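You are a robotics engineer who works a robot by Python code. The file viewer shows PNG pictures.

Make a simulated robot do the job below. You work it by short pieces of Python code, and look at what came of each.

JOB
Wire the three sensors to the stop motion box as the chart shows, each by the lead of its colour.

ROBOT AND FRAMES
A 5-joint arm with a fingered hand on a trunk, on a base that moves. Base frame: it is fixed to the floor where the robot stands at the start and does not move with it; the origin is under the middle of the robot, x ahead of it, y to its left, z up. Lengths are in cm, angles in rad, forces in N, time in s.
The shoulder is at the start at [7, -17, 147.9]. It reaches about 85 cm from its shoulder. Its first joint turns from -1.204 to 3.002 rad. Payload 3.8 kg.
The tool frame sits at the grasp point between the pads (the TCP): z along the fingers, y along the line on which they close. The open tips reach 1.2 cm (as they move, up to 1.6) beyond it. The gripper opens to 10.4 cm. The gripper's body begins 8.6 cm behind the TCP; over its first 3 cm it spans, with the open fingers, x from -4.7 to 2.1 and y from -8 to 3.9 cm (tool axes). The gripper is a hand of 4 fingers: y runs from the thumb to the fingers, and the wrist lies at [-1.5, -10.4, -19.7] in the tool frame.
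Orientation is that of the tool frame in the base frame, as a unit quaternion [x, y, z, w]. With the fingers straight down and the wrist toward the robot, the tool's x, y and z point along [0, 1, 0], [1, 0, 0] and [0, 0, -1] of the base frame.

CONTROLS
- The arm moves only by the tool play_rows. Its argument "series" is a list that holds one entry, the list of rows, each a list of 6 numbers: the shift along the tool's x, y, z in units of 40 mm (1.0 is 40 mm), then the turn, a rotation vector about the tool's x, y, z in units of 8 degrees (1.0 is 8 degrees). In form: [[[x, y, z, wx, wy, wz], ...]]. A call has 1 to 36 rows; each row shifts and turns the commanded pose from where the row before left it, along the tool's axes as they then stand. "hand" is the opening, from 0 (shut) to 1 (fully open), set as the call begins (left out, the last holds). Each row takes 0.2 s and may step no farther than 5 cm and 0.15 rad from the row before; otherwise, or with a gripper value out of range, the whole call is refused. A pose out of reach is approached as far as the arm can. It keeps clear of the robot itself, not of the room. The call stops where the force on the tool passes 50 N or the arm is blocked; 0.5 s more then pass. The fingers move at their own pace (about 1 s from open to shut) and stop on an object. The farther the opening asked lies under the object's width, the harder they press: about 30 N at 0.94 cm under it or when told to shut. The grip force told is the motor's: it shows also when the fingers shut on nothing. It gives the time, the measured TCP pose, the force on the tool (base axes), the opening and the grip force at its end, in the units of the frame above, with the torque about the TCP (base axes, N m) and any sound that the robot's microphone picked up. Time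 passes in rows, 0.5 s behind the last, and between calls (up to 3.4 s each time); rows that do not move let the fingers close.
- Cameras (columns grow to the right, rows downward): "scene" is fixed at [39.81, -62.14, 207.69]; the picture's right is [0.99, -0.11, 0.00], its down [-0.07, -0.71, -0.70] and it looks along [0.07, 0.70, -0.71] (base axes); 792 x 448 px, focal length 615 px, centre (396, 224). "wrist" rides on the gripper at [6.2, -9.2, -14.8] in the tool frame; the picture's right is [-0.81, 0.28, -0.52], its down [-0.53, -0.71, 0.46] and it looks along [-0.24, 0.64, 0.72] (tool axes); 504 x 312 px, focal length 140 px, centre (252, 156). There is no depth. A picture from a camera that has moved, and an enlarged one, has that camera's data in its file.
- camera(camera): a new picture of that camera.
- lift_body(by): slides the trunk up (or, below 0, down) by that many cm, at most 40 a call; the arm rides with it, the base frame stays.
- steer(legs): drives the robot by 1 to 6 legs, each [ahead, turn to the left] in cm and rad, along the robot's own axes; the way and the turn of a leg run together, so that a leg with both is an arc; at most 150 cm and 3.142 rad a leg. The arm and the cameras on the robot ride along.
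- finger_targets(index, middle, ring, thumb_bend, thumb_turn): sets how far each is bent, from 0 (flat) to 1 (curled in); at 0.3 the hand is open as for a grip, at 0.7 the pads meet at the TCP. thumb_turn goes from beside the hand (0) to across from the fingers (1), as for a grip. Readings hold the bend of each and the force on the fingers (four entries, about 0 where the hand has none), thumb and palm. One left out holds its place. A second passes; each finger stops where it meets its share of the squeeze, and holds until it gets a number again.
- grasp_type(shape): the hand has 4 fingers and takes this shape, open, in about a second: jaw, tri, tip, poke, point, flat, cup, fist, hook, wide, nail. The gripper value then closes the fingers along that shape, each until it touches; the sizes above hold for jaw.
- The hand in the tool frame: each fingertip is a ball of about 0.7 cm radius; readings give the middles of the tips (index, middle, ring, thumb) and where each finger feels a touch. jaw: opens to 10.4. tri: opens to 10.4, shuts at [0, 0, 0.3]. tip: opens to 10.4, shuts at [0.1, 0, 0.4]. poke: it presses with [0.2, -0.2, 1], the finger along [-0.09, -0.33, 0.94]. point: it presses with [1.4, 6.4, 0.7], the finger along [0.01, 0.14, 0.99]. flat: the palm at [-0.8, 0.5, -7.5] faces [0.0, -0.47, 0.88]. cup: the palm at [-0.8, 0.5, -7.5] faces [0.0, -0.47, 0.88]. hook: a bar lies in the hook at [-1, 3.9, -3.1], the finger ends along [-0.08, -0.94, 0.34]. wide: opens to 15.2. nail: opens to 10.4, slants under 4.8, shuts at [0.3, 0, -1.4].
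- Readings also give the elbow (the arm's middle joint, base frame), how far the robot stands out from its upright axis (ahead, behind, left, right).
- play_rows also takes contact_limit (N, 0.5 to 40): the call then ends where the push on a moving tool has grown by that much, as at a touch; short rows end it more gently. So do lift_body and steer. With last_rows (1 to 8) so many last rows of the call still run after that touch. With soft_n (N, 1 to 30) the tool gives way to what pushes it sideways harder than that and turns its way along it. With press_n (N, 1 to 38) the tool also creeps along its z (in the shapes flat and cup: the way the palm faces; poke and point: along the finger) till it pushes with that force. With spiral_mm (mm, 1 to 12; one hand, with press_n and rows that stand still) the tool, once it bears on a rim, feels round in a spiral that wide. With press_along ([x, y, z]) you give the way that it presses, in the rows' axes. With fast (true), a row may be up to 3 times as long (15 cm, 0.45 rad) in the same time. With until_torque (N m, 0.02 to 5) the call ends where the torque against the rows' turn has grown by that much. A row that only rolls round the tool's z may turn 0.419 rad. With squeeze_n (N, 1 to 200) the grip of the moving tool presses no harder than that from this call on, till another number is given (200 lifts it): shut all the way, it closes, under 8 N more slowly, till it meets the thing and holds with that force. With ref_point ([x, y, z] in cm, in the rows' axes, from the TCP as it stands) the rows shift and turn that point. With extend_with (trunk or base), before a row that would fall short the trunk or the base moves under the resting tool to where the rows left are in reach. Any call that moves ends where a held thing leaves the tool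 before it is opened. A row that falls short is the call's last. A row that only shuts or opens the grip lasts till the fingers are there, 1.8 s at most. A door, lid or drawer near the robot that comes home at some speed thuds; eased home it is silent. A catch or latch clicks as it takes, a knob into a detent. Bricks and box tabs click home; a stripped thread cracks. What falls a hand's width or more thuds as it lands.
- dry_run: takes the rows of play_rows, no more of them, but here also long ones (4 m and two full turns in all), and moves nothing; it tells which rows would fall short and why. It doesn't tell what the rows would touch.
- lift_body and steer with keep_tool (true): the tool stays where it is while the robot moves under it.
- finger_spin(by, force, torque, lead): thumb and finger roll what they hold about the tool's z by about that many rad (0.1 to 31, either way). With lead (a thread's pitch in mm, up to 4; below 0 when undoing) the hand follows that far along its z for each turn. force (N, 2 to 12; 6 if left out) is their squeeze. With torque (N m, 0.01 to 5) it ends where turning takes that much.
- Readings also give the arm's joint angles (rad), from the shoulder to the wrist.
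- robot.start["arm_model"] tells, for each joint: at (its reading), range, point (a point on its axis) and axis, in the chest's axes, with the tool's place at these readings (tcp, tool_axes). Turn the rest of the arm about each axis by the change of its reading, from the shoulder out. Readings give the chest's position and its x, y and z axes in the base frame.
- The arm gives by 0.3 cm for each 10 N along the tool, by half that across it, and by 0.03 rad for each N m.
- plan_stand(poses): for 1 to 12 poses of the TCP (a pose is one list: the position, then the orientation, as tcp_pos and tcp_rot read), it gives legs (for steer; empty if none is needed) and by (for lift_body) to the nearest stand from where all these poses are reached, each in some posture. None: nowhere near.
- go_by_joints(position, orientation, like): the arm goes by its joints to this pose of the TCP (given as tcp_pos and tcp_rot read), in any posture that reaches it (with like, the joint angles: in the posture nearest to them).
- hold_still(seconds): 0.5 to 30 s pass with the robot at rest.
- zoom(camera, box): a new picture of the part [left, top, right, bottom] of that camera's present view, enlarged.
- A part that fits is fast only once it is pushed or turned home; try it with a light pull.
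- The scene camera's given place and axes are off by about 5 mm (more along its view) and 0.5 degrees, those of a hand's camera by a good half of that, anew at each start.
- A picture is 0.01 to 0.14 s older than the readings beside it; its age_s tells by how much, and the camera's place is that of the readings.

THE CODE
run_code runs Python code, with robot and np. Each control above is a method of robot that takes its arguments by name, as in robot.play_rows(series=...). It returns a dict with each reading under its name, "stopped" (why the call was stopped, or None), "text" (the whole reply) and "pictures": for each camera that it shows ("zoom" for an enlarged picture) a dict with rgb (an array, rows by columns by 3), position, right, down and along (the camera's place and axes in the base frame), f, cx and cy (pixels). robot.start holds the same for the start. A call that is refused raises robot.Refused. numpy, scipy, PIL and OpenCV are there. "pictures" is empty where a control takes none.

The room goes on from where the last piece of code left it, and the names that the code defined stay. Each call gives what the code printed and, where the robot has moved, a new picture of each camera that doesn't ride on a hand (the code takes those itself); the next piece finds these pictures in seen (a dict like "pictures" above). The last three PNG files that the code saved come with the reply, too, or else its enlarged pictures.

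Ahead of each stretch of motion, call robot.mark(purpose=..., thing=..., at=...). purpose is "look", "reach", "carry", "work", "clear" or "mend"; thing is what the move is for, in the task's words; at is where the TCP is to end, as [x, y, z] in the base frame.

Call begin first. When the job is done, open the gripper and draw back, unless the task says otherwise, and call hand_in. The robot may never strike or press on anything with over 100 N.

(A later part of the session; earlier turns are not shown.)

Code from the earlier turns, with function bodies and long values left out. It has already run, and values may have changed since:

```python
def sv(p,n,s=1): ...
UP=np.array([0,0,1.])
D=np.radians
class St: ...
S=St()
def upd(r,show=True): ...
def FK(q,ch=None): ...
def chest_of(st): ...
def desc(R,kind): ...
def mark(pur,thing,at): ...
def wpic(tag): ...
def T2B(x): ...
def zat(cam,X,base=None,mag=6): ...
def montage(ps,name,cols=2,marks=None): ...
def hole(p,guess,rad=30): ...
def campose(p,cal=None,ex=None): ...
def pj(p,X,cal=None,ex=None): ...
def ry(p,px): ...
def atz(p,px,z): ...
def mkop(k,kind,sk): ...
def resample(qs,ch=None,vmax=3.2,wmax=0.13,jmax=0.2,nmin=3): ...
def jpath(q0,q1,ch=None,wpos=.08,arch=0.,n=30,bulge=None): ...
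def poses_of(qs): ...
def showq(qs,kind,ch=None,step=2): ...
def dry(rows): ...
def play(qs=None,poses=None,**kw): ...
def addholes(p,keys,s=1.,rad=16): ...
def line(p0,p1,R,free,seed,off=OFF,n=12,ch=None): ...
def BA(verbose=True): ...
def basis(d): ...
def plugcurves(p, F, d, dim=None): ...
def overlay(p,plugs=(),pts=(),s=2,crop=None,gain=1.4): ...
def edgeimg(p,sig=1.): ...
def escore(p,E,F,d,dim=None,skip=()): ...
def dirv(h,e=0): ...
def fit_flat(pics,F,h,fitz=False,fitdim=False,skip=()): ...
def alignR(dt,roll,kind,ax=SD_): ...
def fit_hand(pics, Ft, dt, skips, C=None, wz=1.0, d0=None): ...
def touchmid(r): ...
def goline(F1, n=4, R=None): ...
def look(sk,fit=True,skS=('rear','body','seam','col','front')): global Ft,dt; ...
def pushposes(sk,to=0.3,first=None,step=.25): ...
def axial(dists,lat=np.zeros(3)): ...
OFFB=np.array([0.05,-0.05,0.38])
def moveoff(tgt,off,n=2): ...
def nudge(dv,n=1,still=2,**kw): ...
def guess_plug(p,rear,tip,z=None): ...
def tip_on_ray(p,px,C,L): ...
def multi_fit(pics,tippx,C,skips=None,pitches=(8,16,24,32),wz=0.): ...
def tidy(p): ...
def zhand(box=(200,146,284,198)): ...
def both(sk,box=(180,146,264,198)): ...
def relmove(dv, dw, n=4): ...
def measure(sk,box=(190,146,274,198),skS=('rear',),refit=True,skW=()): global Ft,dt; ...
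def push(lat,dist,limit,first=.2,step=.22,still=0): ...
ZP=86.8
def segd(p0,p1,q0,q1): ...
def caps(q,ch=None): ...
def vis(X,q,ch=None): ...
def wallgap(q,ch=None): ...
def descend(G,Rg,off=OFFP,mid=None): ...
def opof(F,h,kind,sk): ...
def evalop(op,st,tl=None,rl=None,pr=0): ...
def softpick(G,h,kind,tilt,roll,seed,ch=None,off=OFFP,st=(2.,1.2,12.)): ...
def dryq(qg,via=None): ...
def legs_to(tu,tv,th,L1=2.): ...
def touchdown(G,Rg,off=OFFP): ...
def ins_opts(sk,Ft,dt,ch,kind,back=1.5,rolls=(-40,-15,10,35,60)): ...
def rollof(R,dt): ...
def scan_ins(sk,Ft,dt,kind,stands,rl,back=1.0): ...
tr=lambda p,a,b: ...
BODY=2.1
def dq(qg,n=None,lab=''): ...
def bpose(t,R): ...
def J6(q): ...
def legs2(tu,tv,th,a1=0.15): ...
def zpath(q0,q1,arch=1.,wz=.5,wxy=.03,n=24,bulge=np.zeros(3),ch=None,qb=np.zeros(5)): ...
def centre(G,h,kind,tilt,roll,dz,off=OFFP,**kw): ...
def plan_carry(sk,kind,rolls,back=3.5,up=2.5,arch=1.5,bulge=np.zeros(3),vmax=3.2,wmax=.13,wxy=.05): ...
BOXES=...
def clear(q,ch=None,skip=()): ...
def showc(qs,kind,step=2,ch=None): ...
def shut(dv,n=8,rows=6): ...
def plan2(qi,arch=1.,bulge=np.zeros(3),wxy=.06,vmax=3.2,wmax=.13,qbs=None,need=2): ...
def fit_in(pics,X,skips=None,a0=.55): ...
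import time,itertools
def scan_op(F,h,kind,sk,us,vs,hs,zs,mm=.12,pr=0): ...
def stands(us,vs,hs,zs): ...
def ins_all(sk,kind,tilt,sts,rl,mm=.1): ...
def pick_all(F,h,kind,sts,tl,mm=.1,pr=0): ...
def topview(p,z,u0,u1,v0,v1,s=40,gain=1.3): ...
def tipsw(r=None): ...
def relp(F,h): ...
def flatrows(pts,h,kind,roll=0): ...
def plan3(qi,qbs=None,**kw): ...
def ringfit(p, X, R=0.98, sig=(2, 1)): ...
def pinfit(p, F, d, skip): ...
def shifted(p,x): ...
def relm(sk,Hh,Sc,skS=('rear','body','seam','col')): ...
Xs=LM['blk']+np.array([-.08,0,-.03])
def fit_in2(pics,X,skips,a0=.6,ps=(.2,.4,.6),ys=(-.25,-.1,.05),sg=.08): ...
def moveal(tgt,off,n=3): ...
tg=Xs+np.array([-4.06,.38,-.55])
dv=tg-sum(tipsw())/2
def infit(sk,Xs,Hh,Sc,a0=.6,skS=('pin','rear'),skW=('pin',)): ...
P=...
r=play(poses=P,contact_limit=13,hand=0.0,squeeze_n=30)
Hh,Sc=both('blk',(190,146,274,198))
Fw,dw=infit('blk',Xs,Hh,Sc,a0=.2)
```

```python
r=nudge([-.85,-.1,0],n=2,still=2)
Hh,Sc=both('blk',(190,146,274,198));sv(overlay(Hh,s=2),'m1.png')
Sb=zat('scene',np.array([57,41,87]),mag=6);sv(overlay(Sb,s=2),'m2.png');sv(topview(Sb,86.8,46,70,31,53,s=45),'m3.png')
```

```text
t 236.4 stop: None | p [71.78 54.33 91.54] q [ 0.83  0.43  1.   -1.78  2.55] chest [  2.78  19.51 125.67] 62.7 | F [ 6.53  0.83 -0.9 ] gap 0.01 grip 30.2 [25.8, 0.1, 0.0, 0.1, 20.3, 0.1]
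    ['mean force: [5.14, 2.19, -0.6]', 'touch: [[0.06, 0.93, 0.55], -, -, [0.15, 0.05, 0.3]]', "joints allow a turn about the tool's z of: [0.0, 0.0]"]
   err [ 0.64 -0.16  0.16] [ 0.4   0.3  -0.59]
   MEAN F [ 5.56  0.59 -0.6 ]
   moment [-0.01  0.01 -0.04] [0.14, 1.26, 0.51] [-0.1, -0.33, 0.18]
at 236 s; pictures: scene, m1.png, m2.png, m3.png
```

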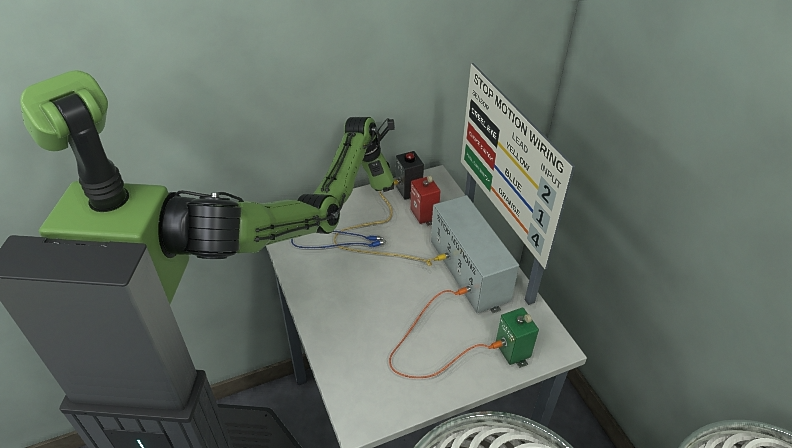

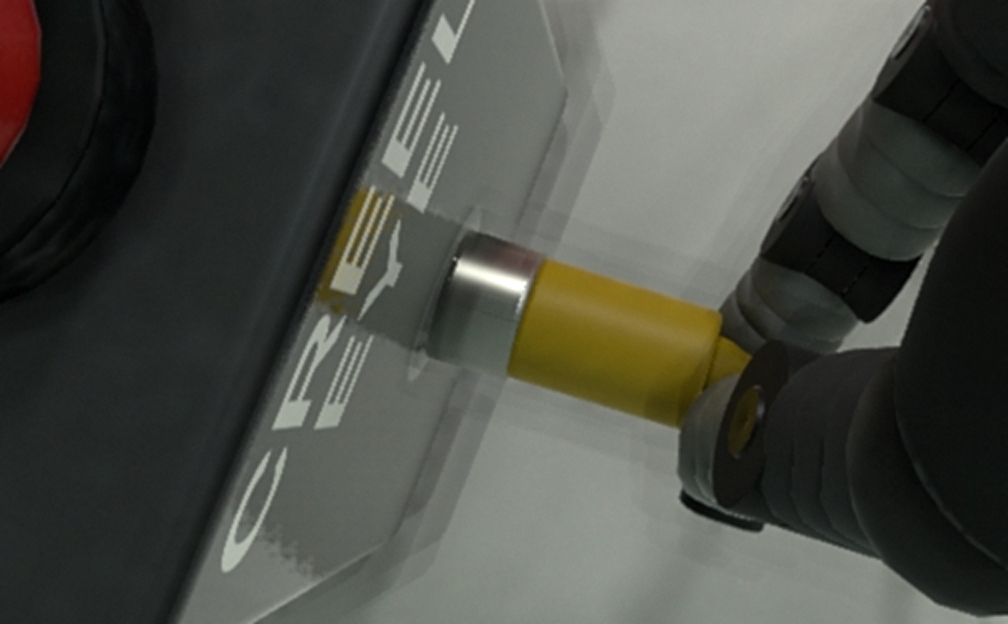

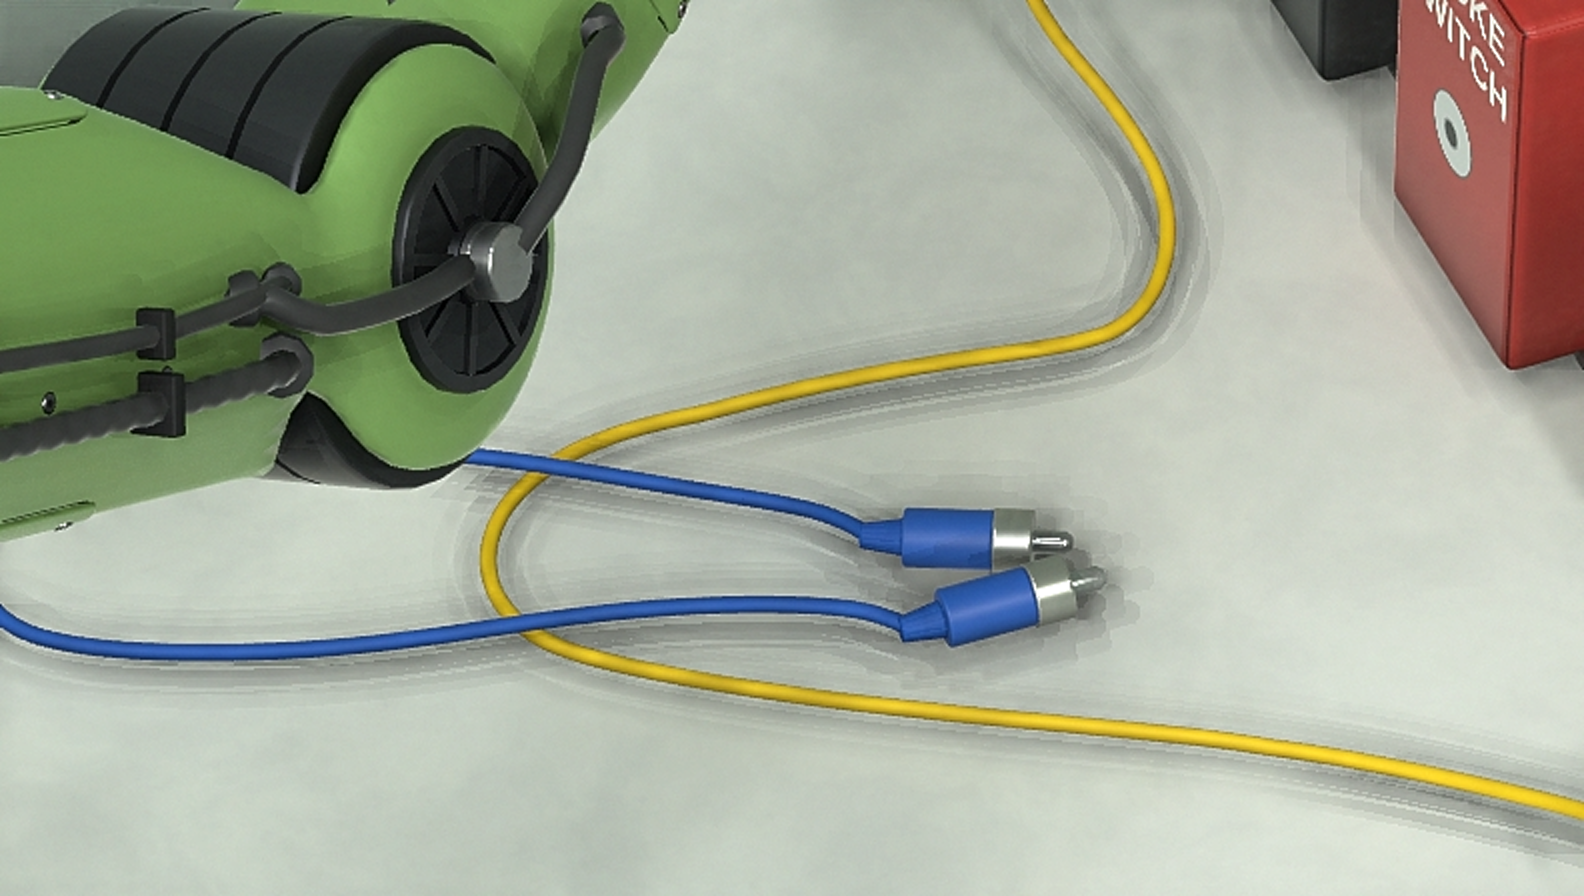

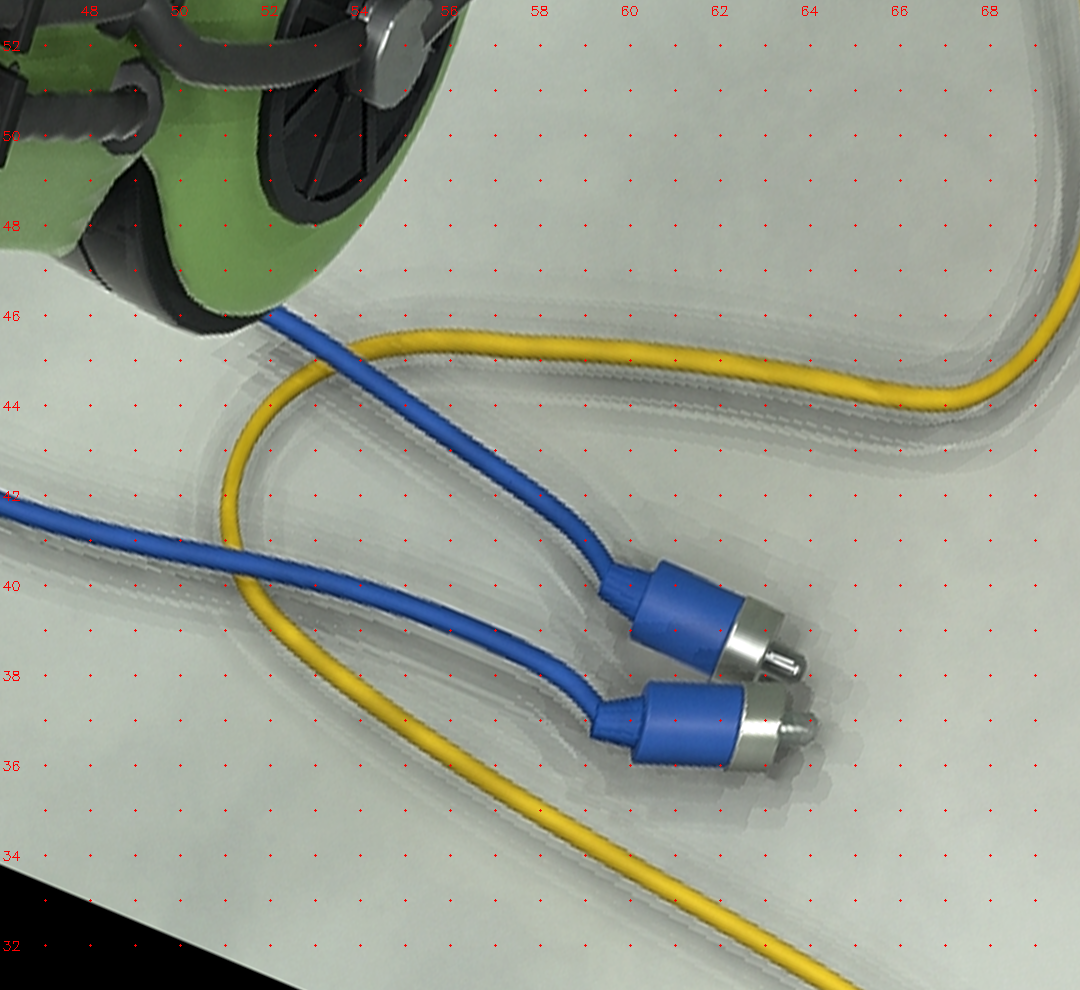

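```python
B1,HB1,_=fit_flat([Sb],np.array([63.1,38.6,ZP]),D(-24));B2,HB2,_=fit_flat([Sb],np.array([63.3,36.8,ZP]),D(-2.5));print(B1,np.degrees(HB1),B2,np.degrees(HB2))
sv(overlay(Sb,[(B1,dirv(HB1)),(B2,dirv(HB2))],s=4,crop=(B1,900,600)),'m1.png')
Sr=zat('scene',np.array([77,48,96]),mag=6);sv(overlay(Sr,s=2),'m2.png')
sts=stands((-14,-10,-6,-2,2,6,10,14),(4,10,16,22,27),(45,55,63,70,78,86,95),(124,128,132,136,140,144,148))
for hh in (-24,-17,-10):
    P=pick_all(B1-BODY*dirv(HB1)+BODY*dirv(D(hh)),D(hh),'A',sts,[12,18,24,30,36],mm=.08);P.sort(key=lambda r:-r[1]);print(hh,len(P))
    for r in P[:12]: print(r)
```

```text
[62.99 38.57 86.8 ] -22.46619913241287 [63.14 36.73 86.8 ] -5.1023024539516095
-24 6
((-2, 22, 70, 140), 0.19, 13, 0, array([ 0.67,  0.54,  0.42, -1.72,  2.81]), (('palm1', 'table'), 5.0), ('palm2', np.float64(2.7)))
((-14, 27, 78, 128), 0.12, 34, 0, array([ 0.47,  0.86,  0.67, -1.81,  2.88]), (('palm1', 'table'), 3.0), ('thumb', np.float64(3.0)))
((-6, 27, 70, 136), 0.12, 24, 0, array([ 0.45,  0.63,  0.79, -1.86,  2.88]), (('palm1', 'table'), 4.0), ('thumb', np.float64(2.9)))
((-2, 27, 70, 144), 0.1, 19, 0, array([ 0.51,  0.54,  0.48, -1.63,  2.9 ]), (('palm1', 'table'), 4.5), ('thumb', np.float64(2.8)))
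((14, 27, 78, 148), 0.1, 31, 0, array([-0.01,  0.38,  1.17, -1.9 , -2.89]), (('palm1', 'table'), 3.3), ('thumb', np.float64(3.0)))
((10, 16, 86, 144), 0.09, 35, 0, array([ 0.24,  0.46,  0.89, -1.92, -2.88]), (('palm1', 'table'), 2.9), ('thumb', np.float64(3.0)))
-17 17
((-6, 27, 70, 140), 0.27, 18, 0, array([ 0.49,  0.61,  0.61, -1.68,  2.74]), (('palm1', 'table'), 4.6), ('palm2', np.float64(2.7)))
((-2, 22, 70, 140), 0.23, 13, 0, array([ 0.55,  0.54,  0.64, -1.78,  2.74]), (('palm1', 'table'), 4.9), ('palm2', np.float64(2.4)))
((2, 22, 70, 144), 0.18, 13, 0, array([ 0.46,  0.47,  0.68, -1.75,  2.82]), (('palm1', 'table'), 4.9), ('palm2', np.float64(2.4)))
((-10, 22, 78, 132), 0.17, 29, 0, array([ 0.46,  0.76,  0.74, -1.81,  2.83]), (('palm1', 'table'), 3.6), ('thumb', np.float64(2.9)))
((-2, 27, 70, 144), 0.17, 18, 0, array([ 0.4 ,  0.54,  0.68, -1.67,  2.83]), (('palm1', 'table'), 4.5), ('palm2', np.float64(2.7)))
((-14, 27, 78, 132), 0.16, 33, 0, array([ 0.41,  0.83,  0.65, -1.67,  2.84]), (('palm1', 'table'), 3.2), ('thumb', np.float64(3.0)))
((-6, 22, 78, 140), 0.16, 22, 0, array([ 0.52,  0.66,  0.47, -1.61,  2.84]), (('palm1', 'table'), 4.2), ('thumb', np.float64(2.8)))
((-10, 27, 70, 132), 0.15, 21, 0, array([ 0.51,  0.71,  0.79, -1.85,  2.68]), (('palm1', 'table'), 4.3), ('thumb', np.float64(2.8)))
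((-6, 16, 78, 132), 0.15, 16, 0, array([ 0.67,  0.69,  0.57, -1.86,  2.72]), (('palm1', 'table'), 4.7), ('palm2', np.float64(2.6)))
((-6, 27, 70, 136), 0.14, 24, 0, array([ 0.36,  0.64,  0.93, -1.87,  2.82]), (('palm1', 'table'), 4.0), ('thumb', np.float64(2.9)))
((2, 27, 70, 148), 0.13, 17, 0, array([ 0.36,  0.48,  0.65, -1.61,  2.88]), (('palm1', 'table'), 4.7), ('palm2', np.float64(2.6)))
((14, 22, 86, 148), 0.13, 34, 0, array([-0.02,  0.41,  1.13, -1.87, -2.87]), (('palm1', 'table'), 3.1), ('thumb', np.float64(3.0)))
-10 34
((-6, 27, 70, 140), 0.3, 18, 0, array([ 0.38,  0.62,  0.79, -1.7 ,  2.68]), (('palm1', 'table'), 4.5), ('palm2', np.float64(2.3)))
((-10, 22, 78, 136), 0.28, 24, 0, array([ 0.46,  0.73,  0.63, -1.65,  2.72]), (('palm1', 'table'), 4.0), ('palm2', np.float64(2.6)))
((-2, 16, 78, 140), 0.28, 15, 0, array([ 0.55,  0.59,  0.56, -1.7 ,  2.72]), (('palm1', 'table'), 4.8), ('palm2', np.float64(2.0)))
((-2, 27, 70, 144), 0.26, 17, 0, array([ 0.32,  0.55,  0.81, -1.68,  2.74]), (('palm1', 'table'), 4.6), ('palm2', np.float64(2.2)))
((-14, 22, 78, 128), 0.23, 26, 0, array([ 0.5 ,  0.84,  0.73, -1.77,  2.64]), (('palm1', 'table'), 3.8), ('palm2', np.float64(2.8)))
((2, 27, 70, 148), 0.23, 14, 0, array([ 0.3 ,  0.48,  0.76, -1.62,  2.77]), (('palm1', 'table'), 4.8), ('palm2', np.float64(2.0)))
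((2, 16, 78, 144), 0.19, 15, 0, array([ 0.49,  0.51,  0.58, -1.67,  2.81]), (('palm1', 'table'), 4.8), ('palm2', np.float64(2.0)))
((-10, 22, 78, 132), 0.17, 32, 0, array([ 0.32,  0.77,  0.93, -1.81,  2.83]), (('palm1', 'table'), 3.3), ('thumb', np.float64(3.0)))
((-2, 27, 70, 140), 0.17, 22, 0, array([ 0.22,  0.58,  1.07, -1.83,  2.8 ]), (('palm1', 'table'), 4.2), ('palm2', np.float64(2.5)))
((2, 27, 70, 144), 0.17, 19, 0, array([ 0.19,  0.51,  1.05, -1.79,  2.84]), (('palm1', 'table'), 4.5), ('palm2', np.float64(2.3)))
((-10, 27, 70, 132), 0.16, 24, 0, array([ 0.39,  0.72,  0.97, -1.85,  2.65]), (('palm1', 'table'), 4.1), ('palm2', np.float64(2.6)))
((-6, 22, 78, 140), 0.16, 25, 0, array([ 0.35,  0.66,  0.73, -1.66,  2.84]), (('palm1', 'table'), 3.9), ('palm2', np.float64(2.7)))
at 236 s; pictures: m1.png, m2.png
```

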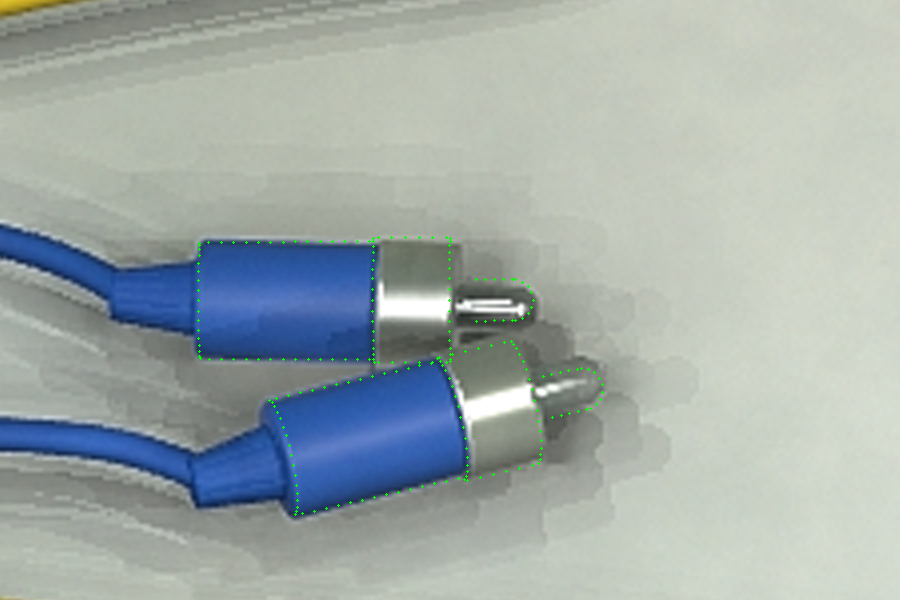

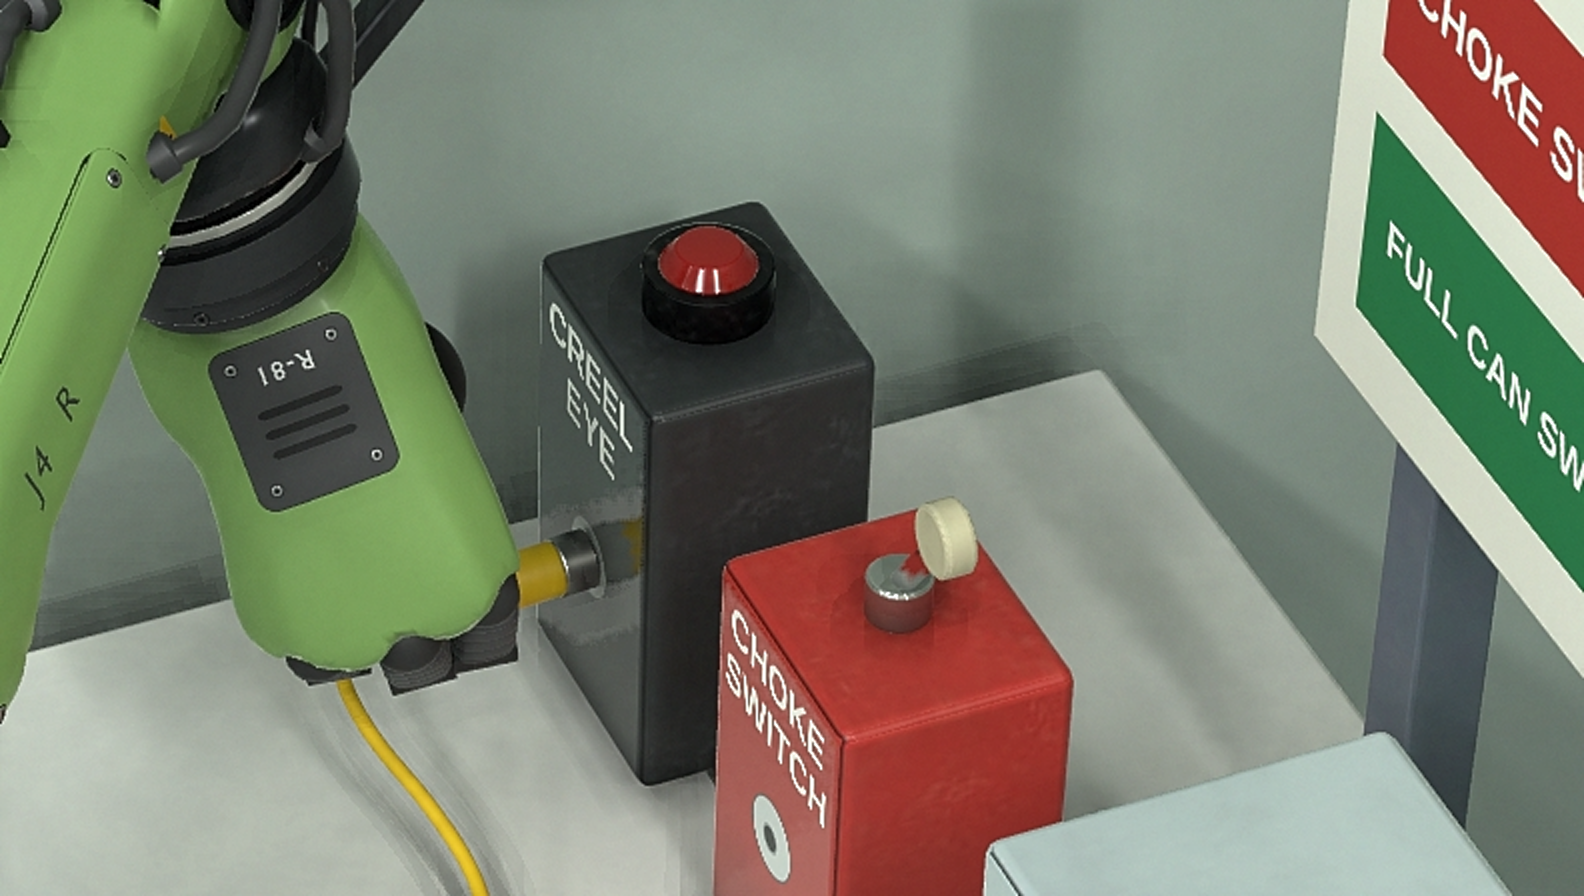

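```python
def atu(p,px,u):
    o,d=ry(p,px);return o+d*(u-o[0])/d[0]
for n,px in (('blk tr',(652,418)),('blk tl',(543,262)),('red tr',(840,738)),('red tl',(724,565)),('box tl',(988,850))): print(n,atu(Sr,np.array(px)/2,75.6))
print('blk button top',atu(Sr,np.array([708,240])/2,78.6),'wheel',atu(Sr,np.array([945,540])/2,78.6))
print(S.r['stands out'])
u0,v0=S.cp[:2];h0=np.arctan2(S.cR[1,0],S.cR[0,0])
def arcst(L,a,z):
    k=np.sinc(a/2/np.pi);return (u0+L*k*np.cos(h0+a/2),v0+L*k*np.sin(h0+a/2),np.degrees(h0+a),z)
def bestpick(F,h,L,a,zs=(124,128,132,136,140,144,147),dh=(0,)):
    best=None
    for x in dh:
      hh=h+D(x);Fx=F-BODY*dirv(h)+BODY*dirv(hh)
      for r in pick_all(Fx,hh,'A',[arcst(L,a,z) for z in zs],[14,20,26,32,38],mm=.05):
        sc=min(r[1],.25)-.004*abs(r[2]-25)-.005*abs(x)
        if best is None or sc>best[0]: best=(sc,x,r[0][3],r[1],r[2],r[4])
    return best
for L in (-12,-8,-4,0,4,7):
    for a in (0,.1,.2,.3,.4,.5):
        b1=bestpick(B1,HB1,L,a,dh=(0,5,10));b2=bestpick(B2,HB2,L,a)
        if b1 or b2: print(L,a,np.round(arcst(L,a,0)[:3],1),'b1',b1 and b1[1:],'b2',b2 and b2[1:])
```

```text
blk tr [75.6  50.46 98.29]
blk tl [75.6  57.   98.16]
red tr [75.6  39.77 97.05]
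red tl [75.6  46.23 97.09]
box tl [75.6  32.32 99.97]
blk button top [ 78.6   54.07 100.05] wheel [ 78.6   40.98 101.  ]
[64.4, 27.2, 30.9, 48.5]
-12 0.4 [-0.5  8.  85.6] b1 (5, 132, 0.05, 23, array([ 0.61,  0.66,  0.67, -1.95,  2.94])) b2 (0, 140, 0.19, 21, array([ 0.48,  0.62,  0.62, -1.7 ,  2.82]))
-8 0.3 [ 0.2 12.  79.9] b1 (5, 136, 0.11, 19, array([ 0.59,  0.58,  0.66, -1.89,  2.9 ])) b2 (0, 140, 0.21, 19, array([ 0.39,  0.57,  0.83, -1.8 ,  2.78]))
-8 0.4 [ 0.6 11.9 85.6] b1 None b2 (0, 144, 0.07, 25, array([ 0.33,  0.59,  0.69, -1.63,  2.93]))
-4 0.2 [ 1.3 15.8 74.1] b1 None b2 (0, 140, 0.14, 15, array([ 0.35,  0.53,  0.97, -1.87,  2.71]))
-4 0.3 [ 1.5 15.7 79.9] b1 (10, 144, 0.13, 18, array([ 0.5 ,  0.53,  0.51, -1.64,  2.87])) b2 (0, 147, 0.2, 17, array([ 0.38,  0.53,  0.59, -1.55,  2.8 ]))
0 0.2 [ 2.8 19.5 74.1] b1 (10, 144, 0.15, 16, array([ 0.39,  0.48,  0.77, -1.76,  2.85])) b2 (0, 147, 0.25, 14, array([ 0.3 ,  0.49,  0.79, -1.65,  2.75]))
4 0.1 [ 4.4 23.2 68.4] b1 (5, 144, 0.13, 14, array([ 0.36,  0.43,  0.88, -1.85,  2.87])) b2 None
4 0.2 [ 4.2 23.2 74.1] b1 (10, 147, 0.07, 19, array([ 0.26,  0.47,  0.85, -1.71,  2.93])) b2 (0, 147, 0.13, 20, array([ 0.1 ,  0.5 ,  1.05, -1.71,  2.87]))
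7 0.1 [ 5.7 25.9 68.4] b1 (10, 144, 0.12, 16, array([ 0.19,  0.45,  1.11, -1.89,  2.85])) b2 (0, 144, 0.14, 16, array([ 0.07,  0.48,  1.26, -1.86,  2.78]))
7 0.2 [ 5.3 26.  74.1] b1 None b2 (0, 147, 0.06, 22, array([-0.02,  0.5 ,  1.18, -1.73,  2.94]))
7 0.3 [ 5.  26.1 79.9] b1 (0, 144, 0.05, 37, array([ 0.06,  0.53,  1.05, -1.87, -2.95])) b2 None
at 236 s; pictures: none, as the robot has not moved
```

```python
BOXES.update({'box':((75.5,4.5,86),(87,32.5,100)),'red':((75.6,39.7,86),(81.5,46.3,97.2)),'feel':((77,39,97),(80.5,44,102.5)),'blk':((75.6,50.4,86),(81.5,57.1,98.3)),'btn':((77,52,98),(80.5,56,100.6)),'yp':((69,53,86),(75.6,55.5,92)),'y2':((69,21,86),(75.6,23.2,92))})
t0=time.time();res=[]
ZS=(124,128,132,136,140,144)
for u_,v_,h_ in itertools.product((-14,-11,-8,-5,-2),(10,14,18,22,25),(66,70,74,78,82,86)):
    sts=[(u_,v_,h_,z) for z in ZS]
    hh=D(-17);p1=[r for r in pick_all(B1-BODY*dirv(HB1)+BODY*dirv(hh),hh,'A',sts,[17,22,27,33],mm=.08)]
    if not p1: continue
    p1=max(p1,key=lambda r:r[1])
    i1=ins_all('red','A',p1[2],sts,np.arange(-24,45,6),mm=.08);i1=[r for r in i1 if r[3]==0]
    if not i1: continue
    i1=max(i1,key=lambda r:min(r[1],.3)-.002*abs(r[0][3]-p1[0][3]))
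    p2=pick_all(B2,D(0),'A',sts,[17,22,27,33],mm=.08)
    if not p2: continue
    p2=max(p2,key=lambda r:r[1])
    i2=[r for r in ins_all('1','A',p2[2],sts,np.arange(-30,45,6),mm=.08) if r[3]==0]
    if not i2: continue
    i2=max(i2,key=lambda r:min(r[1],.3)-.002*abs(r[0][3]-p2[0][3]))
    res.append((min(p1[1],i1[1],p2[1],i2[1]),(u_,v_,h_),p1,i1,p2,i2))
res.sort(key=lambda r:-r[0]);print(time.time()-t0,len(res))
for r in res[:12]:
    print(r[0],r[1])
    for n,x in zip(('p1','i1','p2','i2'),r[2:]): print('    ',n,x[0][3],x[1],x[2],x[4],x[5],x[6][1])
```

```text
6.376371383666992 19
0.22 (-11, 25, 74)
     p1 132 0.22 23 [ 0.52  0.75  0.69 -1.79  2.72] (('palm1', 'table'), 4.1) 2.9
     i1 124 0.44 14 [ 0.88  0.92  0.48 -1.5   2.27] (('thumb', 'red'), 2.4) 0.7
     p2 140 0.38 24 [ 0.3   0.71  0.74 -1.49  2.63] (('palm1', 'table'), 4.0) 1.8
     i2 128 0.48 -7 [ 0.47  1.01  0.59 -1.53  2.28] (('ring', 'y2'), 2.3) 2.1
0.18 (-8, 25, 74)
     p1 136 0.18 25 [ 0.42  0.69  0.76 -1.77  2.83] (('palm1', 'table'), 3.9) 2.9
     i1 132 0.5 11 [ 0.68  0.83  0.53 -1.44  2.43] (('thumb', 'red'), 2.4) 1.1
     p2 144 0.4 19 [ 0.33  0.65  0.62 -1.43  2.6 ] (('palm1', 'table'), 4.5) 1.6
     i2 132 0.46 -9 [ 0.44  0.95  0.56 -1.55  2.27] (('thumb', 'box'), 2.2) 2.1
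0.17 (-5, 18, 78)
     p1 136 0.17 22 [ 0.54  0.65  0.64 -1.8   2.84] (('palm1', 'table'), 4.2) 2.9
     i1 132 0.43 12 [ 0.76  0.81  0.47 -1.48  2.45] (('thumb', 'red'), 2.4) 0.8
     p2 140 0.26 24 [ 0.24  0.65  0.93 -1.68  2.75] (('palm1', 'table'), 4.0) 1.9
     i2 136 0.45 -7 [ 0.37  0.88  0.63 -1.56  2.48] (('ring', 'y2'), 2.3) 2.1
0.16 (-2, 25, 70)
     p1 140 0.16 20 [ 0.37  0.56  0.87 -1.84  2.84] (('palm1', 'table'), 4.4) 2.8
     i1 140 0.52 11 [ 0.6   0.68  0.59 -1.44  2.48] (('thumb', 'red'), 2.3) 0.8
     p2 140 0.22 21 [ 0.11  0.61  1.21 -1.79  2.7 ] (('palm1', 'table'), 4.3) 1.7
     i2 140 0.42 -7 [ 0.26  0.79  0.8  -1.58  2.47] (('thumb', 'box'), 2.3) 2.0
0.14 (-8, 22, 78)
     p1 136 0.14 27 [ 0.46  0.7   0.66 -1.74  2.87] (('palm1', 'table'), 3.7) 2.9
     i1 128 0.45 9 [ 0.67  0.89  0.61 -1.55  2.45] (('thumb', 'red'), 2.5) 1.5
     p2 144 0.35 21 [ 0.35  0.67  0.54 -1.39  2.65] (('palm1', 'table'), 4.3) 1.7
     i2 132 0.48 -10 [ 0.43  0.97  0.51 -1.53  2.33] (('thumb', 'box'), 2.3) 2.2
0.14 (-5, 22, 74)
     p1 136 0.14 23 [ 0.43  0.64  0.83 -1.86  2.84] (('palm1', 'table'), 4.1) 2.9
     i1 136 0.45 13 [ 0.69  0.76  0.48 -1.4   2.48] (('thumb', 'red'), 2.4) 0.9
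     p2 140 0.28 24 [ 0.19  0.65  1.03 -1.7   2.72] (('palm1', 'table'), 4.1) 1.8
     i2 140 0.51 -4 [ 0.36  0.83  0.57 -1.41  2.49] (('ring', 'y2'), 2.2) 1.8
0.13 (-8, 25, 78)
     p1 140 0.13 27 [ 0.45  0.69  0.5  -1.57  2.88] (('palm1', 'table'), 3.8) 2.9
     i1 132 0.49 6 [ 0.62  0.88  0.52 -1.45  2.47] (('thumb', 'red'), 2.5) 1.6
     p2 144 0.18 29 [ 0.14  0.68  0.78 -1.43  2.82] (('palm1', 'table'), 3.6) 2.1
     i2 136 0.48 -11 [ 0.25  0.93  0.56 -1.41  2.52] (('ring', 'y2'), 2.3) 2.6
0.12 (-5, 25, 70)
     p1 136 0.12 21 [ 0.42  0.62  0.89 -1.89  2.78] (('palm1', 'table'), 4.3) 2.9
     i1 136 0.51 12 [ 0.68  0.73  0.55 -1.44  2.42] (('thumb', 'red'), 2.4) 0.8
     p2 140 0.3 21 [ 0.19  0.63  1.06 -1.71  2.64] (('palm1', 'table'), 4.3) 1.7
     i2 140 0.55 -3 [ 0.39  0.81  0.59 -1.42  2.41] (('ring', 'y2'), 2.2) 1.6
0.12 (-5, 25, 74)
     p1 140 0.12 25 [ 0.38  0.62  0.74 -1.73  2.88] (('palm1', 'table'), 4.0) 2.9
     i1 140 0.36 12 [ 0.63  0.75  0.4  -1.25  2.53] (('thumb', 'red'), 2.4) 1.0
     p2 144 0.26 23 [ 0.16  0.63  0.91 -1.55  2.74] (('palm1', 'table'), 4.1) 1.8
     i2 140 0.53 -7 [ 0.32  0.85  0.56 -1.41  2.47] (('ring', 'y2'), 2.3) 2.0
0.11 (-8, 22, 74)
     p1 132 0.11 22 [ 0.51  0.7   0.79 -1.89  2.75] (('palm1', 'table'), 4.2) 2.9
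     i1 128 0.49 13 [ 0.81  0.84  0.52 -1.52  2.35] (('thumb', 'red'), 2.4) 0.7
     p2 140 0.39 21 [ 0.31  0.67  0.81 -1.6   2.62] (('palm1', 'table'), 4.3) 1.7
     i2 132 0.45 -6 [ 0.47  0.93  0.6  -1.55  2.32] (('ring', 'y2'), 2.3) 1.9
0.11 (-5, 14, 82)
     p1 132 0.11 25 [ 0.55  0.7   0.71 -1.9   2.87] (('palm1', 'table'), 3.9) 2.9
     i1 128 0.45 13 [ 0.77  0.86  0.54 -1.56  2.5 ] (('thumb', 'red'), 2.4) 1.0
     p2 140 0.25 24 [ 0.32  0.66  0.79 -1.64  2.75] (('palm1', 'table'), 4.0) 1.8
     i2 136 0.45 -6 [ 0.44  0.89  0.49 -1.5   2.49] (('ring', 'y2'), 2.2) 2.0
0.11 (-2, 22, 74)
     p1 140 0.11 22 [ 0.4   0.57  0.8  -1.81  2.9 ] (('palm1', 'table'), 4.2) 2.9
     i1 136 0.42 8 [ 0.57  0.73  0.7  -1.58  2.51] (('thumb', 'red'), 2.4) 1.2
     p2 144 0.29 19 [ 0.2   0.58  0.95 -1.64  2.71] (('palm1', 'table'), 4.4) 1.6
     i2 144 0.43 -3 [ 0.39  0.78  0.47 -1.36  2.47] (('thumb', 'box'), 2.1) 1.5
at 236 s; pictures: none, as the robot has not moved
```

```python
res=[]
for L in (-12,-10,-8,-6,-4):
  for a in (.22,.26,.3,.34,.38):
    sts=[arcst(L,a,z) for z in range(130,147,2)]
    hh=D(-15);p1=pick_all(B1-BODY*dirv(HB1)+BODY*dirv(hh),hh,'A',sts,[17,22,27,33],mm=.06)
    if not p1: continue
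    p1=max(p1,key=lambda r:r[1])
    i1=[r for r in ins_all('red','A',p1[2],sts,np.arange(-24,45,6),mm=.08) if r[3]==0]
    p2=pick_all(B2,D(0),'A',sts,[17,22,27,33],mm=.08)
    if not i1 or not p2: print(L,a,'no',len(i1),len(p2));continue
    i1=max(i1,key=lambda r:min(r[1],.4)-.002*abs(r[0][3]-p1[0][3]));p2=max(p2,key=lambda r:r[1])
    i2=[r for r in ins_all('1','A',p2[2],sts,np.arange(-30,45,6),mm=.08) if r[3]==0]
    if not i2: continue
    i2=max(i2,key=lambda r:min(r[1],.3)-.002*abs(r[0][3]-p2[0][3]))
    res.append((min(p1[1],i1[1],p2[1],i2[1]),(L,a,np.round(sts[0][:3],1)),p1,i1,p2,i2))
res.sort(key=lambda r:-r[0])
for r in res[:8]:
    print(r[0],r[1])
    for n,x in zip(('p1','i1','p2','i2'),r[2:]): print('    ',n,x[0][3],x[1],x[2],x[4],x[5],x[6][1])
```

```text
-12 0.38 no 0 3
-4 0.22 no 6 0
0.15 (-10, 0.38, array([-0. , 10. , 84.5]))
     p1 138 0.15 17 [ 0.68  0.62  0.37 -1.7   2.86] (('palm1', 'table'), 4.6) 2.5
     i1 132 0.32 12 [ 0.85  0.81  0.35 -1.53  2.47] (('thumb', 'red'), 2.1) 0.4
     p2 142 0.21 21 [ 0.35  0.6   0.76 -1.68  2.79] (('palm1', 'table'), 4.3) 1.7
     i2 138 0.37 -8 [ 0.4   0.83  0.57 -1.63  2.53] (('thumb', 'box'), 2.2) 2.0
0.14 (-6, 0.26, array([ 0.7, 13.9, 77.6]))
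     p1 138 0.14 17 [ 0.54  0.54  0.71 -1.87  2.85] (('palm1', 'table'), 4.6) 2.5
     i1 136 0.45 12 [ 0.76  0.69  0.49 -1.53  2.49] (('thumb', 'red'), 2.2) 0.5
     p2 140 0.18 17 [ 0.3   0.56  1.   -1.83  2.71] (('palm1', 'table'), 4.6) 1.5
     i2 140 0.36 -6 [ 0.41  0.77  0.64 -1.64  2.48] (('thumb', 'box'), 2.2) 1.7
0.11 (-8, 0.3, array([ 0.2, 12. , 79.9]))
     p1 136 0.11 19 [ 0.56  0.58  0.71 -1.9   2.87] (('palm1', 'table'), 4.5) 2.6
     i1 134 0.45 13 [ 0.76  0.73  0.5  -1.55  2.52] (('thumb', 'red'), 2.3) 0.5
     p2 140 0.21 18 [ 0.33  0.58  0.92 -1.8   2.72] (('palm1', 'table'), 4.5) 1.6
     i2 140 0.42 -5 [ 0.45  0.78  0.56 -1.59  2.49] (('thumb', 'box'), 2.2) 1.7
0.11 (-4, 0.3, array([ 1.5, 15.7, 79.9]))
     p1 144 0.11 17 [ 0.56  0.53  0.41 -1.61  2.89] (('palm1', 'table'), 4.6) 2.5
     i1 138 0.45 8 [ 0.68  0.72  0.48 -1.54  2.51] (('thumb', 'red'), 2.1) 0.8
     p2 146 0.22 18 [ 0.26  0.54  0.81 -1.62  2.78] (('palm1', 'table'), 4.5) 1.6
     i2 142 0.4 -10 [ 0.34  0.77  0.6  -1.6   2.52] (('thumb', 'box'), 2.2) 2.1
0.1 (-6, 0.3, array([ 0.9, 13.8, 79.9]))
     p1 140 0.1 19 [ 0.52  0.55  0.63 -1.78  2.9 ] (('palm1', 'table'), 4.4) 2.6
     i1 134 0.36 9 [ 0.69  0.74  0.61 -1.64  2.52] (('thumb', 'red'), 2.3) 0.9
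     p2 144 0.26 17 [ 0.32  0.55  0.8  -1.67  2.74] (('palm1', 'table'), 4.6) 1.5
     i2 140 0.37 -8 [ 0.4   0.79  0.6  -1.64  2.48] (('thumb', 'box'), 2.1) 1.9
0.09 (-4, 0.26, array([ 1.4, 15.8, 77.6]))
     p1 140 0.09 20 [ 0.45  0.53  0.77 -1.85  2.91] (('palm1', 'table'), 4.4) 2.7
     i1 138 0.43 10 [ 0.63  0.69  0.61 -1.55  2.57] (('thumb', 'red'), 2.3) 0.8
     p2 142 0.22 19 [ 0.23  0.55  1.03 -1.79  2.76] (('palm1', 'table'), 4.5) 1.6
     i2 142 0.39 -7 [ 0.33  0.75  0.68 -1.61  2.54] (('thumb', 'box'), 2.2) 1.9
0.08 (-10, 0.34, array([-0.2, 10. , 82.2]))
     p1 134 0.08 20 [ 0.58  0.61  0.71 -1.93  2.87] (('palm1', 'table'), 4.4) 2.7
     i1 132 0.45 14 [ 0.79  0.77  0.49 -1.56  2.53] (('thumb', 'red'), 2.2) 0.5
     p2 140 0.25 19 [ 0.38  0.6   0.83 -1.76  2.73] (('palm1', 'table'), 4.5) 1.6
     i2 138 0.38 -6 [ 0.46  0.81  0.55 -1.62  2.49] (('thumb', 'box'), 2.3) 1.8
0.08 (-8, 0.34, array([ 0.4, 11.9, 82.2]))
     p1 138 0.08 21 [ 0.53  0.59  0.65 -1.82  2.92] (('palm1', 'table'), 4.3) 2.8
     i1 136 0.4 12 [ 0.73  0.74  0.44 -1.48  2.57] (('thumb', 'red'), 2.4) 0.8
     p2 144 0.26 18 [ 0.37  0.57  0.69 -1.62  2.74] (('palm1', 'table'), 4.6) 1.5
     i2 138 0.33 -9 [ 0.41  0.82  0.6  -1.68  2.48] (('thumb', 'box'), 2.2) 2.1
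at 236 s; pictures: none, as the robot has not moved
```

```python
mark('clear','yellow plug in the creel eye sensor',S.p+np.array([-1.5,-1,20]))
P=[(S.p,S.R)]*2+moveoff(S.p+S.R@OFFB+np.array([-1.2,-1.0,2.0]),OFFB,2)
r=play(poses=P,hand=0.27)
r=upd(robot.lift_body(by=19.0))
u0,v0=S.cp[:2];h0=np.arctan2(S.cR[1,0],S.cR[0,0])
L,a=-7,.28
st=arcst(L,a,137.5);chn=chest_of((st[0],st[1],D(st[2]),st[3]));print(st)
G1=B1-2.6*dirv(HB1)
qp,e=softpick(G1,D(-15),'A',19,0,np.array([.55,.56,.7,-1.88,2.86]),chn,st=(2,1,3));print(qp,e)
qs=plan3(qp,arch=1,bulge=np.array([-1,0,0]),wxy=.08,wz=.2)
if qs: showc(qs,'A')
for s in (.25,.5,.75,1,1.15):
    st=arcst(L*min(s,1),a*s,S.cp[2]);c2=chest_of((st[0],st[1],D(st[2]),st[3]));print(FK(qp,c2)[0],clear(qp,c2))
Sb=zat('scene',np.array([66,45,87]),mag=4);sv(overlay(Sb,[(B1,dirv(HB1)),(B2,dirv(HB2))],s=2),'m1.png')
```

```text
t 239.1 stop: None | p [70.36 53.35 93.56] q [ 0.81  0.43  1.12 -1.9   2.55] chest [  2.68  19.4  125.76] 62.7 | F [ 0.17 -0.47  0.2 ] gap 3.11 grip 0.0 [0.0, 0.0, 0.0, 0.1, 0.1, 0.0]
    ["joints allow a turn about the tool's z of: [0.0, 0.0]"]
   err [-0.22  0.02  0.02] [-0.22 -0.08  0.24]
t 242.0 stop: None | p [ 70.25  53.53 112.48] q [ 0.8   0.43  1.12 -1.9   2.55] chest [  2.71  19.52 144.73] 62.7 | F [-0.22  1.01  0.5 ] gap 3.11 grip 0.0 [0.0, 0.0, 0.1, 0.0, 0.0, 0.1]
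(np.float64(0.40426896028113557), np.float64(12.935291977574531), np.float64(78.76000882919585), 137.5)
[ 0.54  0.55  0.71 -1.88  2.88] [-0.07 -0.19 -1.03]
[0, 0, 0, 0, 0] 12 ok
[ 70.1  52.7 112. ] plug -1 -1 [ 0.8   0.44  1.12 -1.92  2.56] (('fore', 'wall'), 4.4)
[ 70.2  48.3 108.8] plug -8 -3 [ 0.75  0.47  1.06 -1.96  2.62] (('fore', 'wall'), 6.0)
[ 70.4  43.4 105.1] plug -15 -4 [ 0.71  0.5   0.98 -1.96  2.69] (('thumb', 'feel'), 7.1)
[ 69.8  38.4 101.6] plug -22 -4 [ 0.67  0.52  0.87 -1.96  2.76] (('thumb', 'feel'), 5.8)
[68.4 33.5 98.3] plug -27 -4 [ 0.62  0.54  0.79 -1.96  2.81] (('thumb', 'box'), 6.0)
[67.8 29.2 95. ] plug -30 -2 [ 0.55  0.55  0.72 -1.89  2.87] (('thumb', 'box'), 5.9)
[67.8 28.5 94.4] plug -31 -1 [ 0.54  0.55  0.71 -1.88  2.88] (('thumb', 'box'), 5.9)
[66.24 31.43 94.37] (('thumb', 'box'), 7.7)
[64.51 34.27 94.37] (('cam', 'feel'), 9.7)
[62.58 36.97 94.37] (('fore', 'wall'), 8.7)
[60.46 39.53 94.37] (('fore', 'wall'), 6.4)
[59.44 41.99 94.37] (('fore', 'wall'), 4.1)
at 242 s; pictures: scene, m1.png
```

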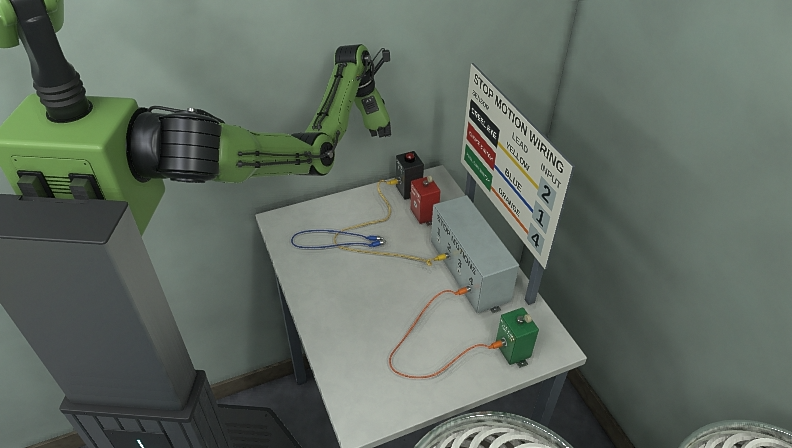

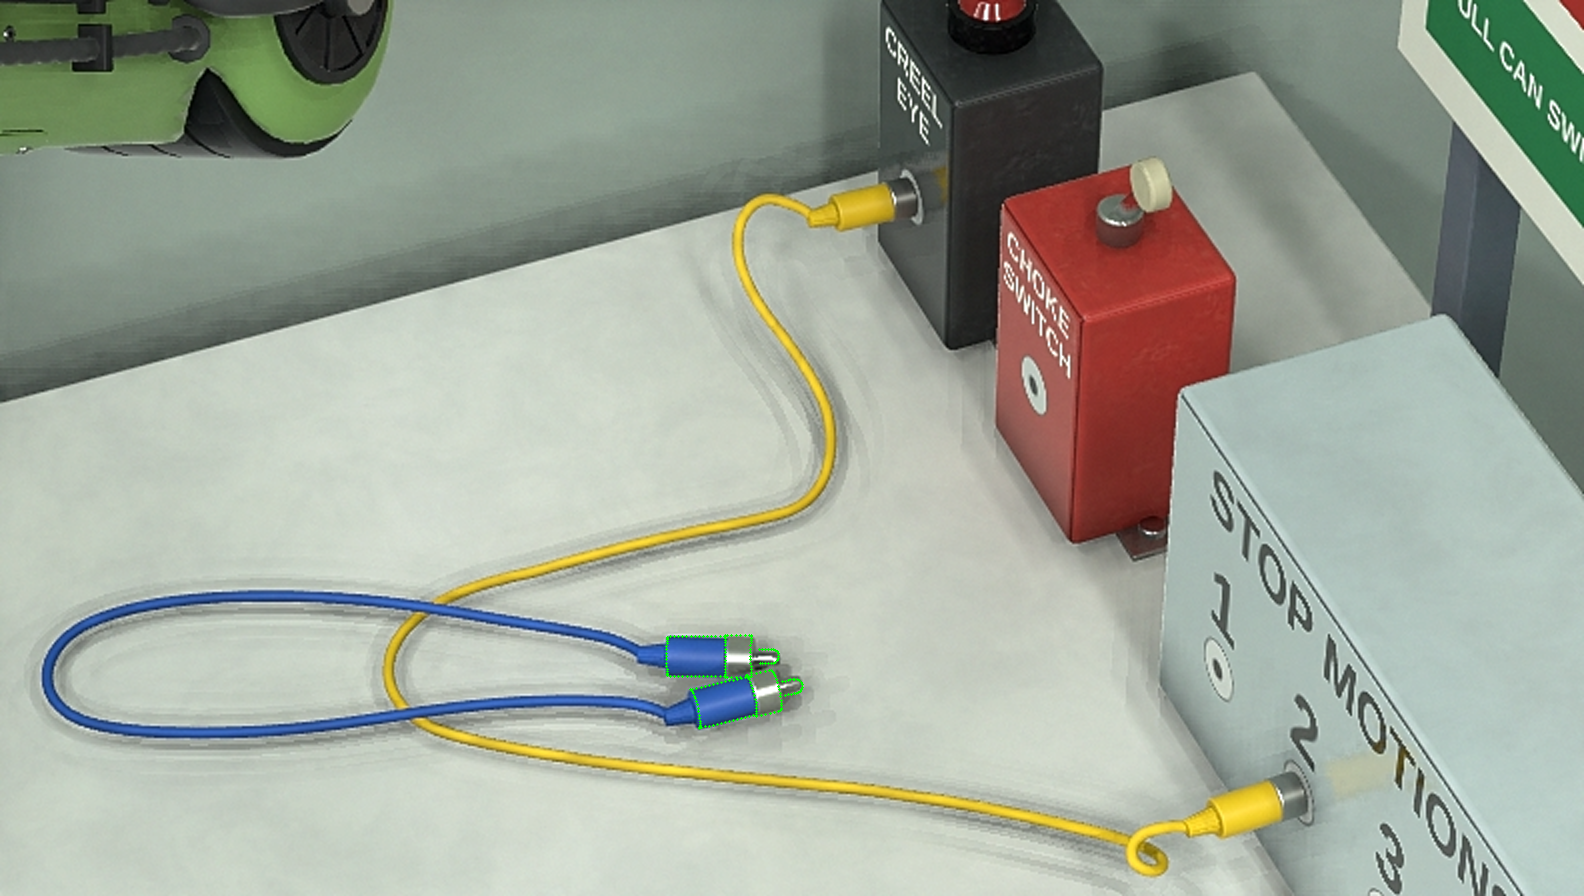

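```python
mark('reach','blue lead, first plug',G1+UP*.5)
r=play(qs,hand=0.19)
if 'out of reach' not in r['text']:
    r=upd(robot.steer(legs=[[L,a]]))
    c=pj(tidy(robot.camera(camera='wrist')['pictures']['wrist']) if False else zhand((168,104,336,208)),B1)
    w=wpic('w');x=pj(tidy(w),(B1+B2)/2-[1,0,0]);print(x)
    Hh=zhand((int(x[0]-42),int(x[1]-26),int(x[0]-42)+84,int(x[1]-26)+52))
    Sb=zat('scene',B1,mag=6)
    sv(overlay(Hh,[(B1,dirv(HB1)),(B2,dirv(HB2))],s=2),'m1.png');sv(overlay(Sb,[(B1,dirv(HB1)),(B2,dirv(HB2))],s=2),'m2.png')
```

```text
t 245.2 stop: None | p [67.84 28.4  94.4 ] q [ 0.54  0.55  0.71 -1.88  2.87] chest [  2.7   19.51 144.73] 62.7 | F [ 0.51  0.99 -0.4 ] gap 1.77 grip 0.0 [0.0, 0.0, 0.0, 0.0, 0.1, 0.1]
    ["joints allow a turn about the tool's z of: [0.0, 0.0]"]
   err [ 0.07 -0.09  0.04] [ 0.09 -0.02 -0.17]
t 246.9 stop: None | p [60.53 39.71 94.48] q [ 0.54  0.55  0.72 -1.88  2.87] chest [  0.45  12.94 144.49] 78.8 | F [-0.4   0.75 -0.4 ] gap 1.77 grip 0.0 [0.0, 0.0, 0.0, 0.0, 0.0, 0.1]
Traceback (most recent call last):
  File "code156", line 6, in <module>
    w=wpic('w');x=pj(tidy(w),(B1+B2)/2-[1,0,0]);print(x)
                     ~~~~^^^
  File "code56", line 6, in tidy
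    if p['cam']!='wrist': return p
       ~^^^^^^^
KeyError: 'cam'
at 247 s; pictures: scene, 527_zoom.png
```

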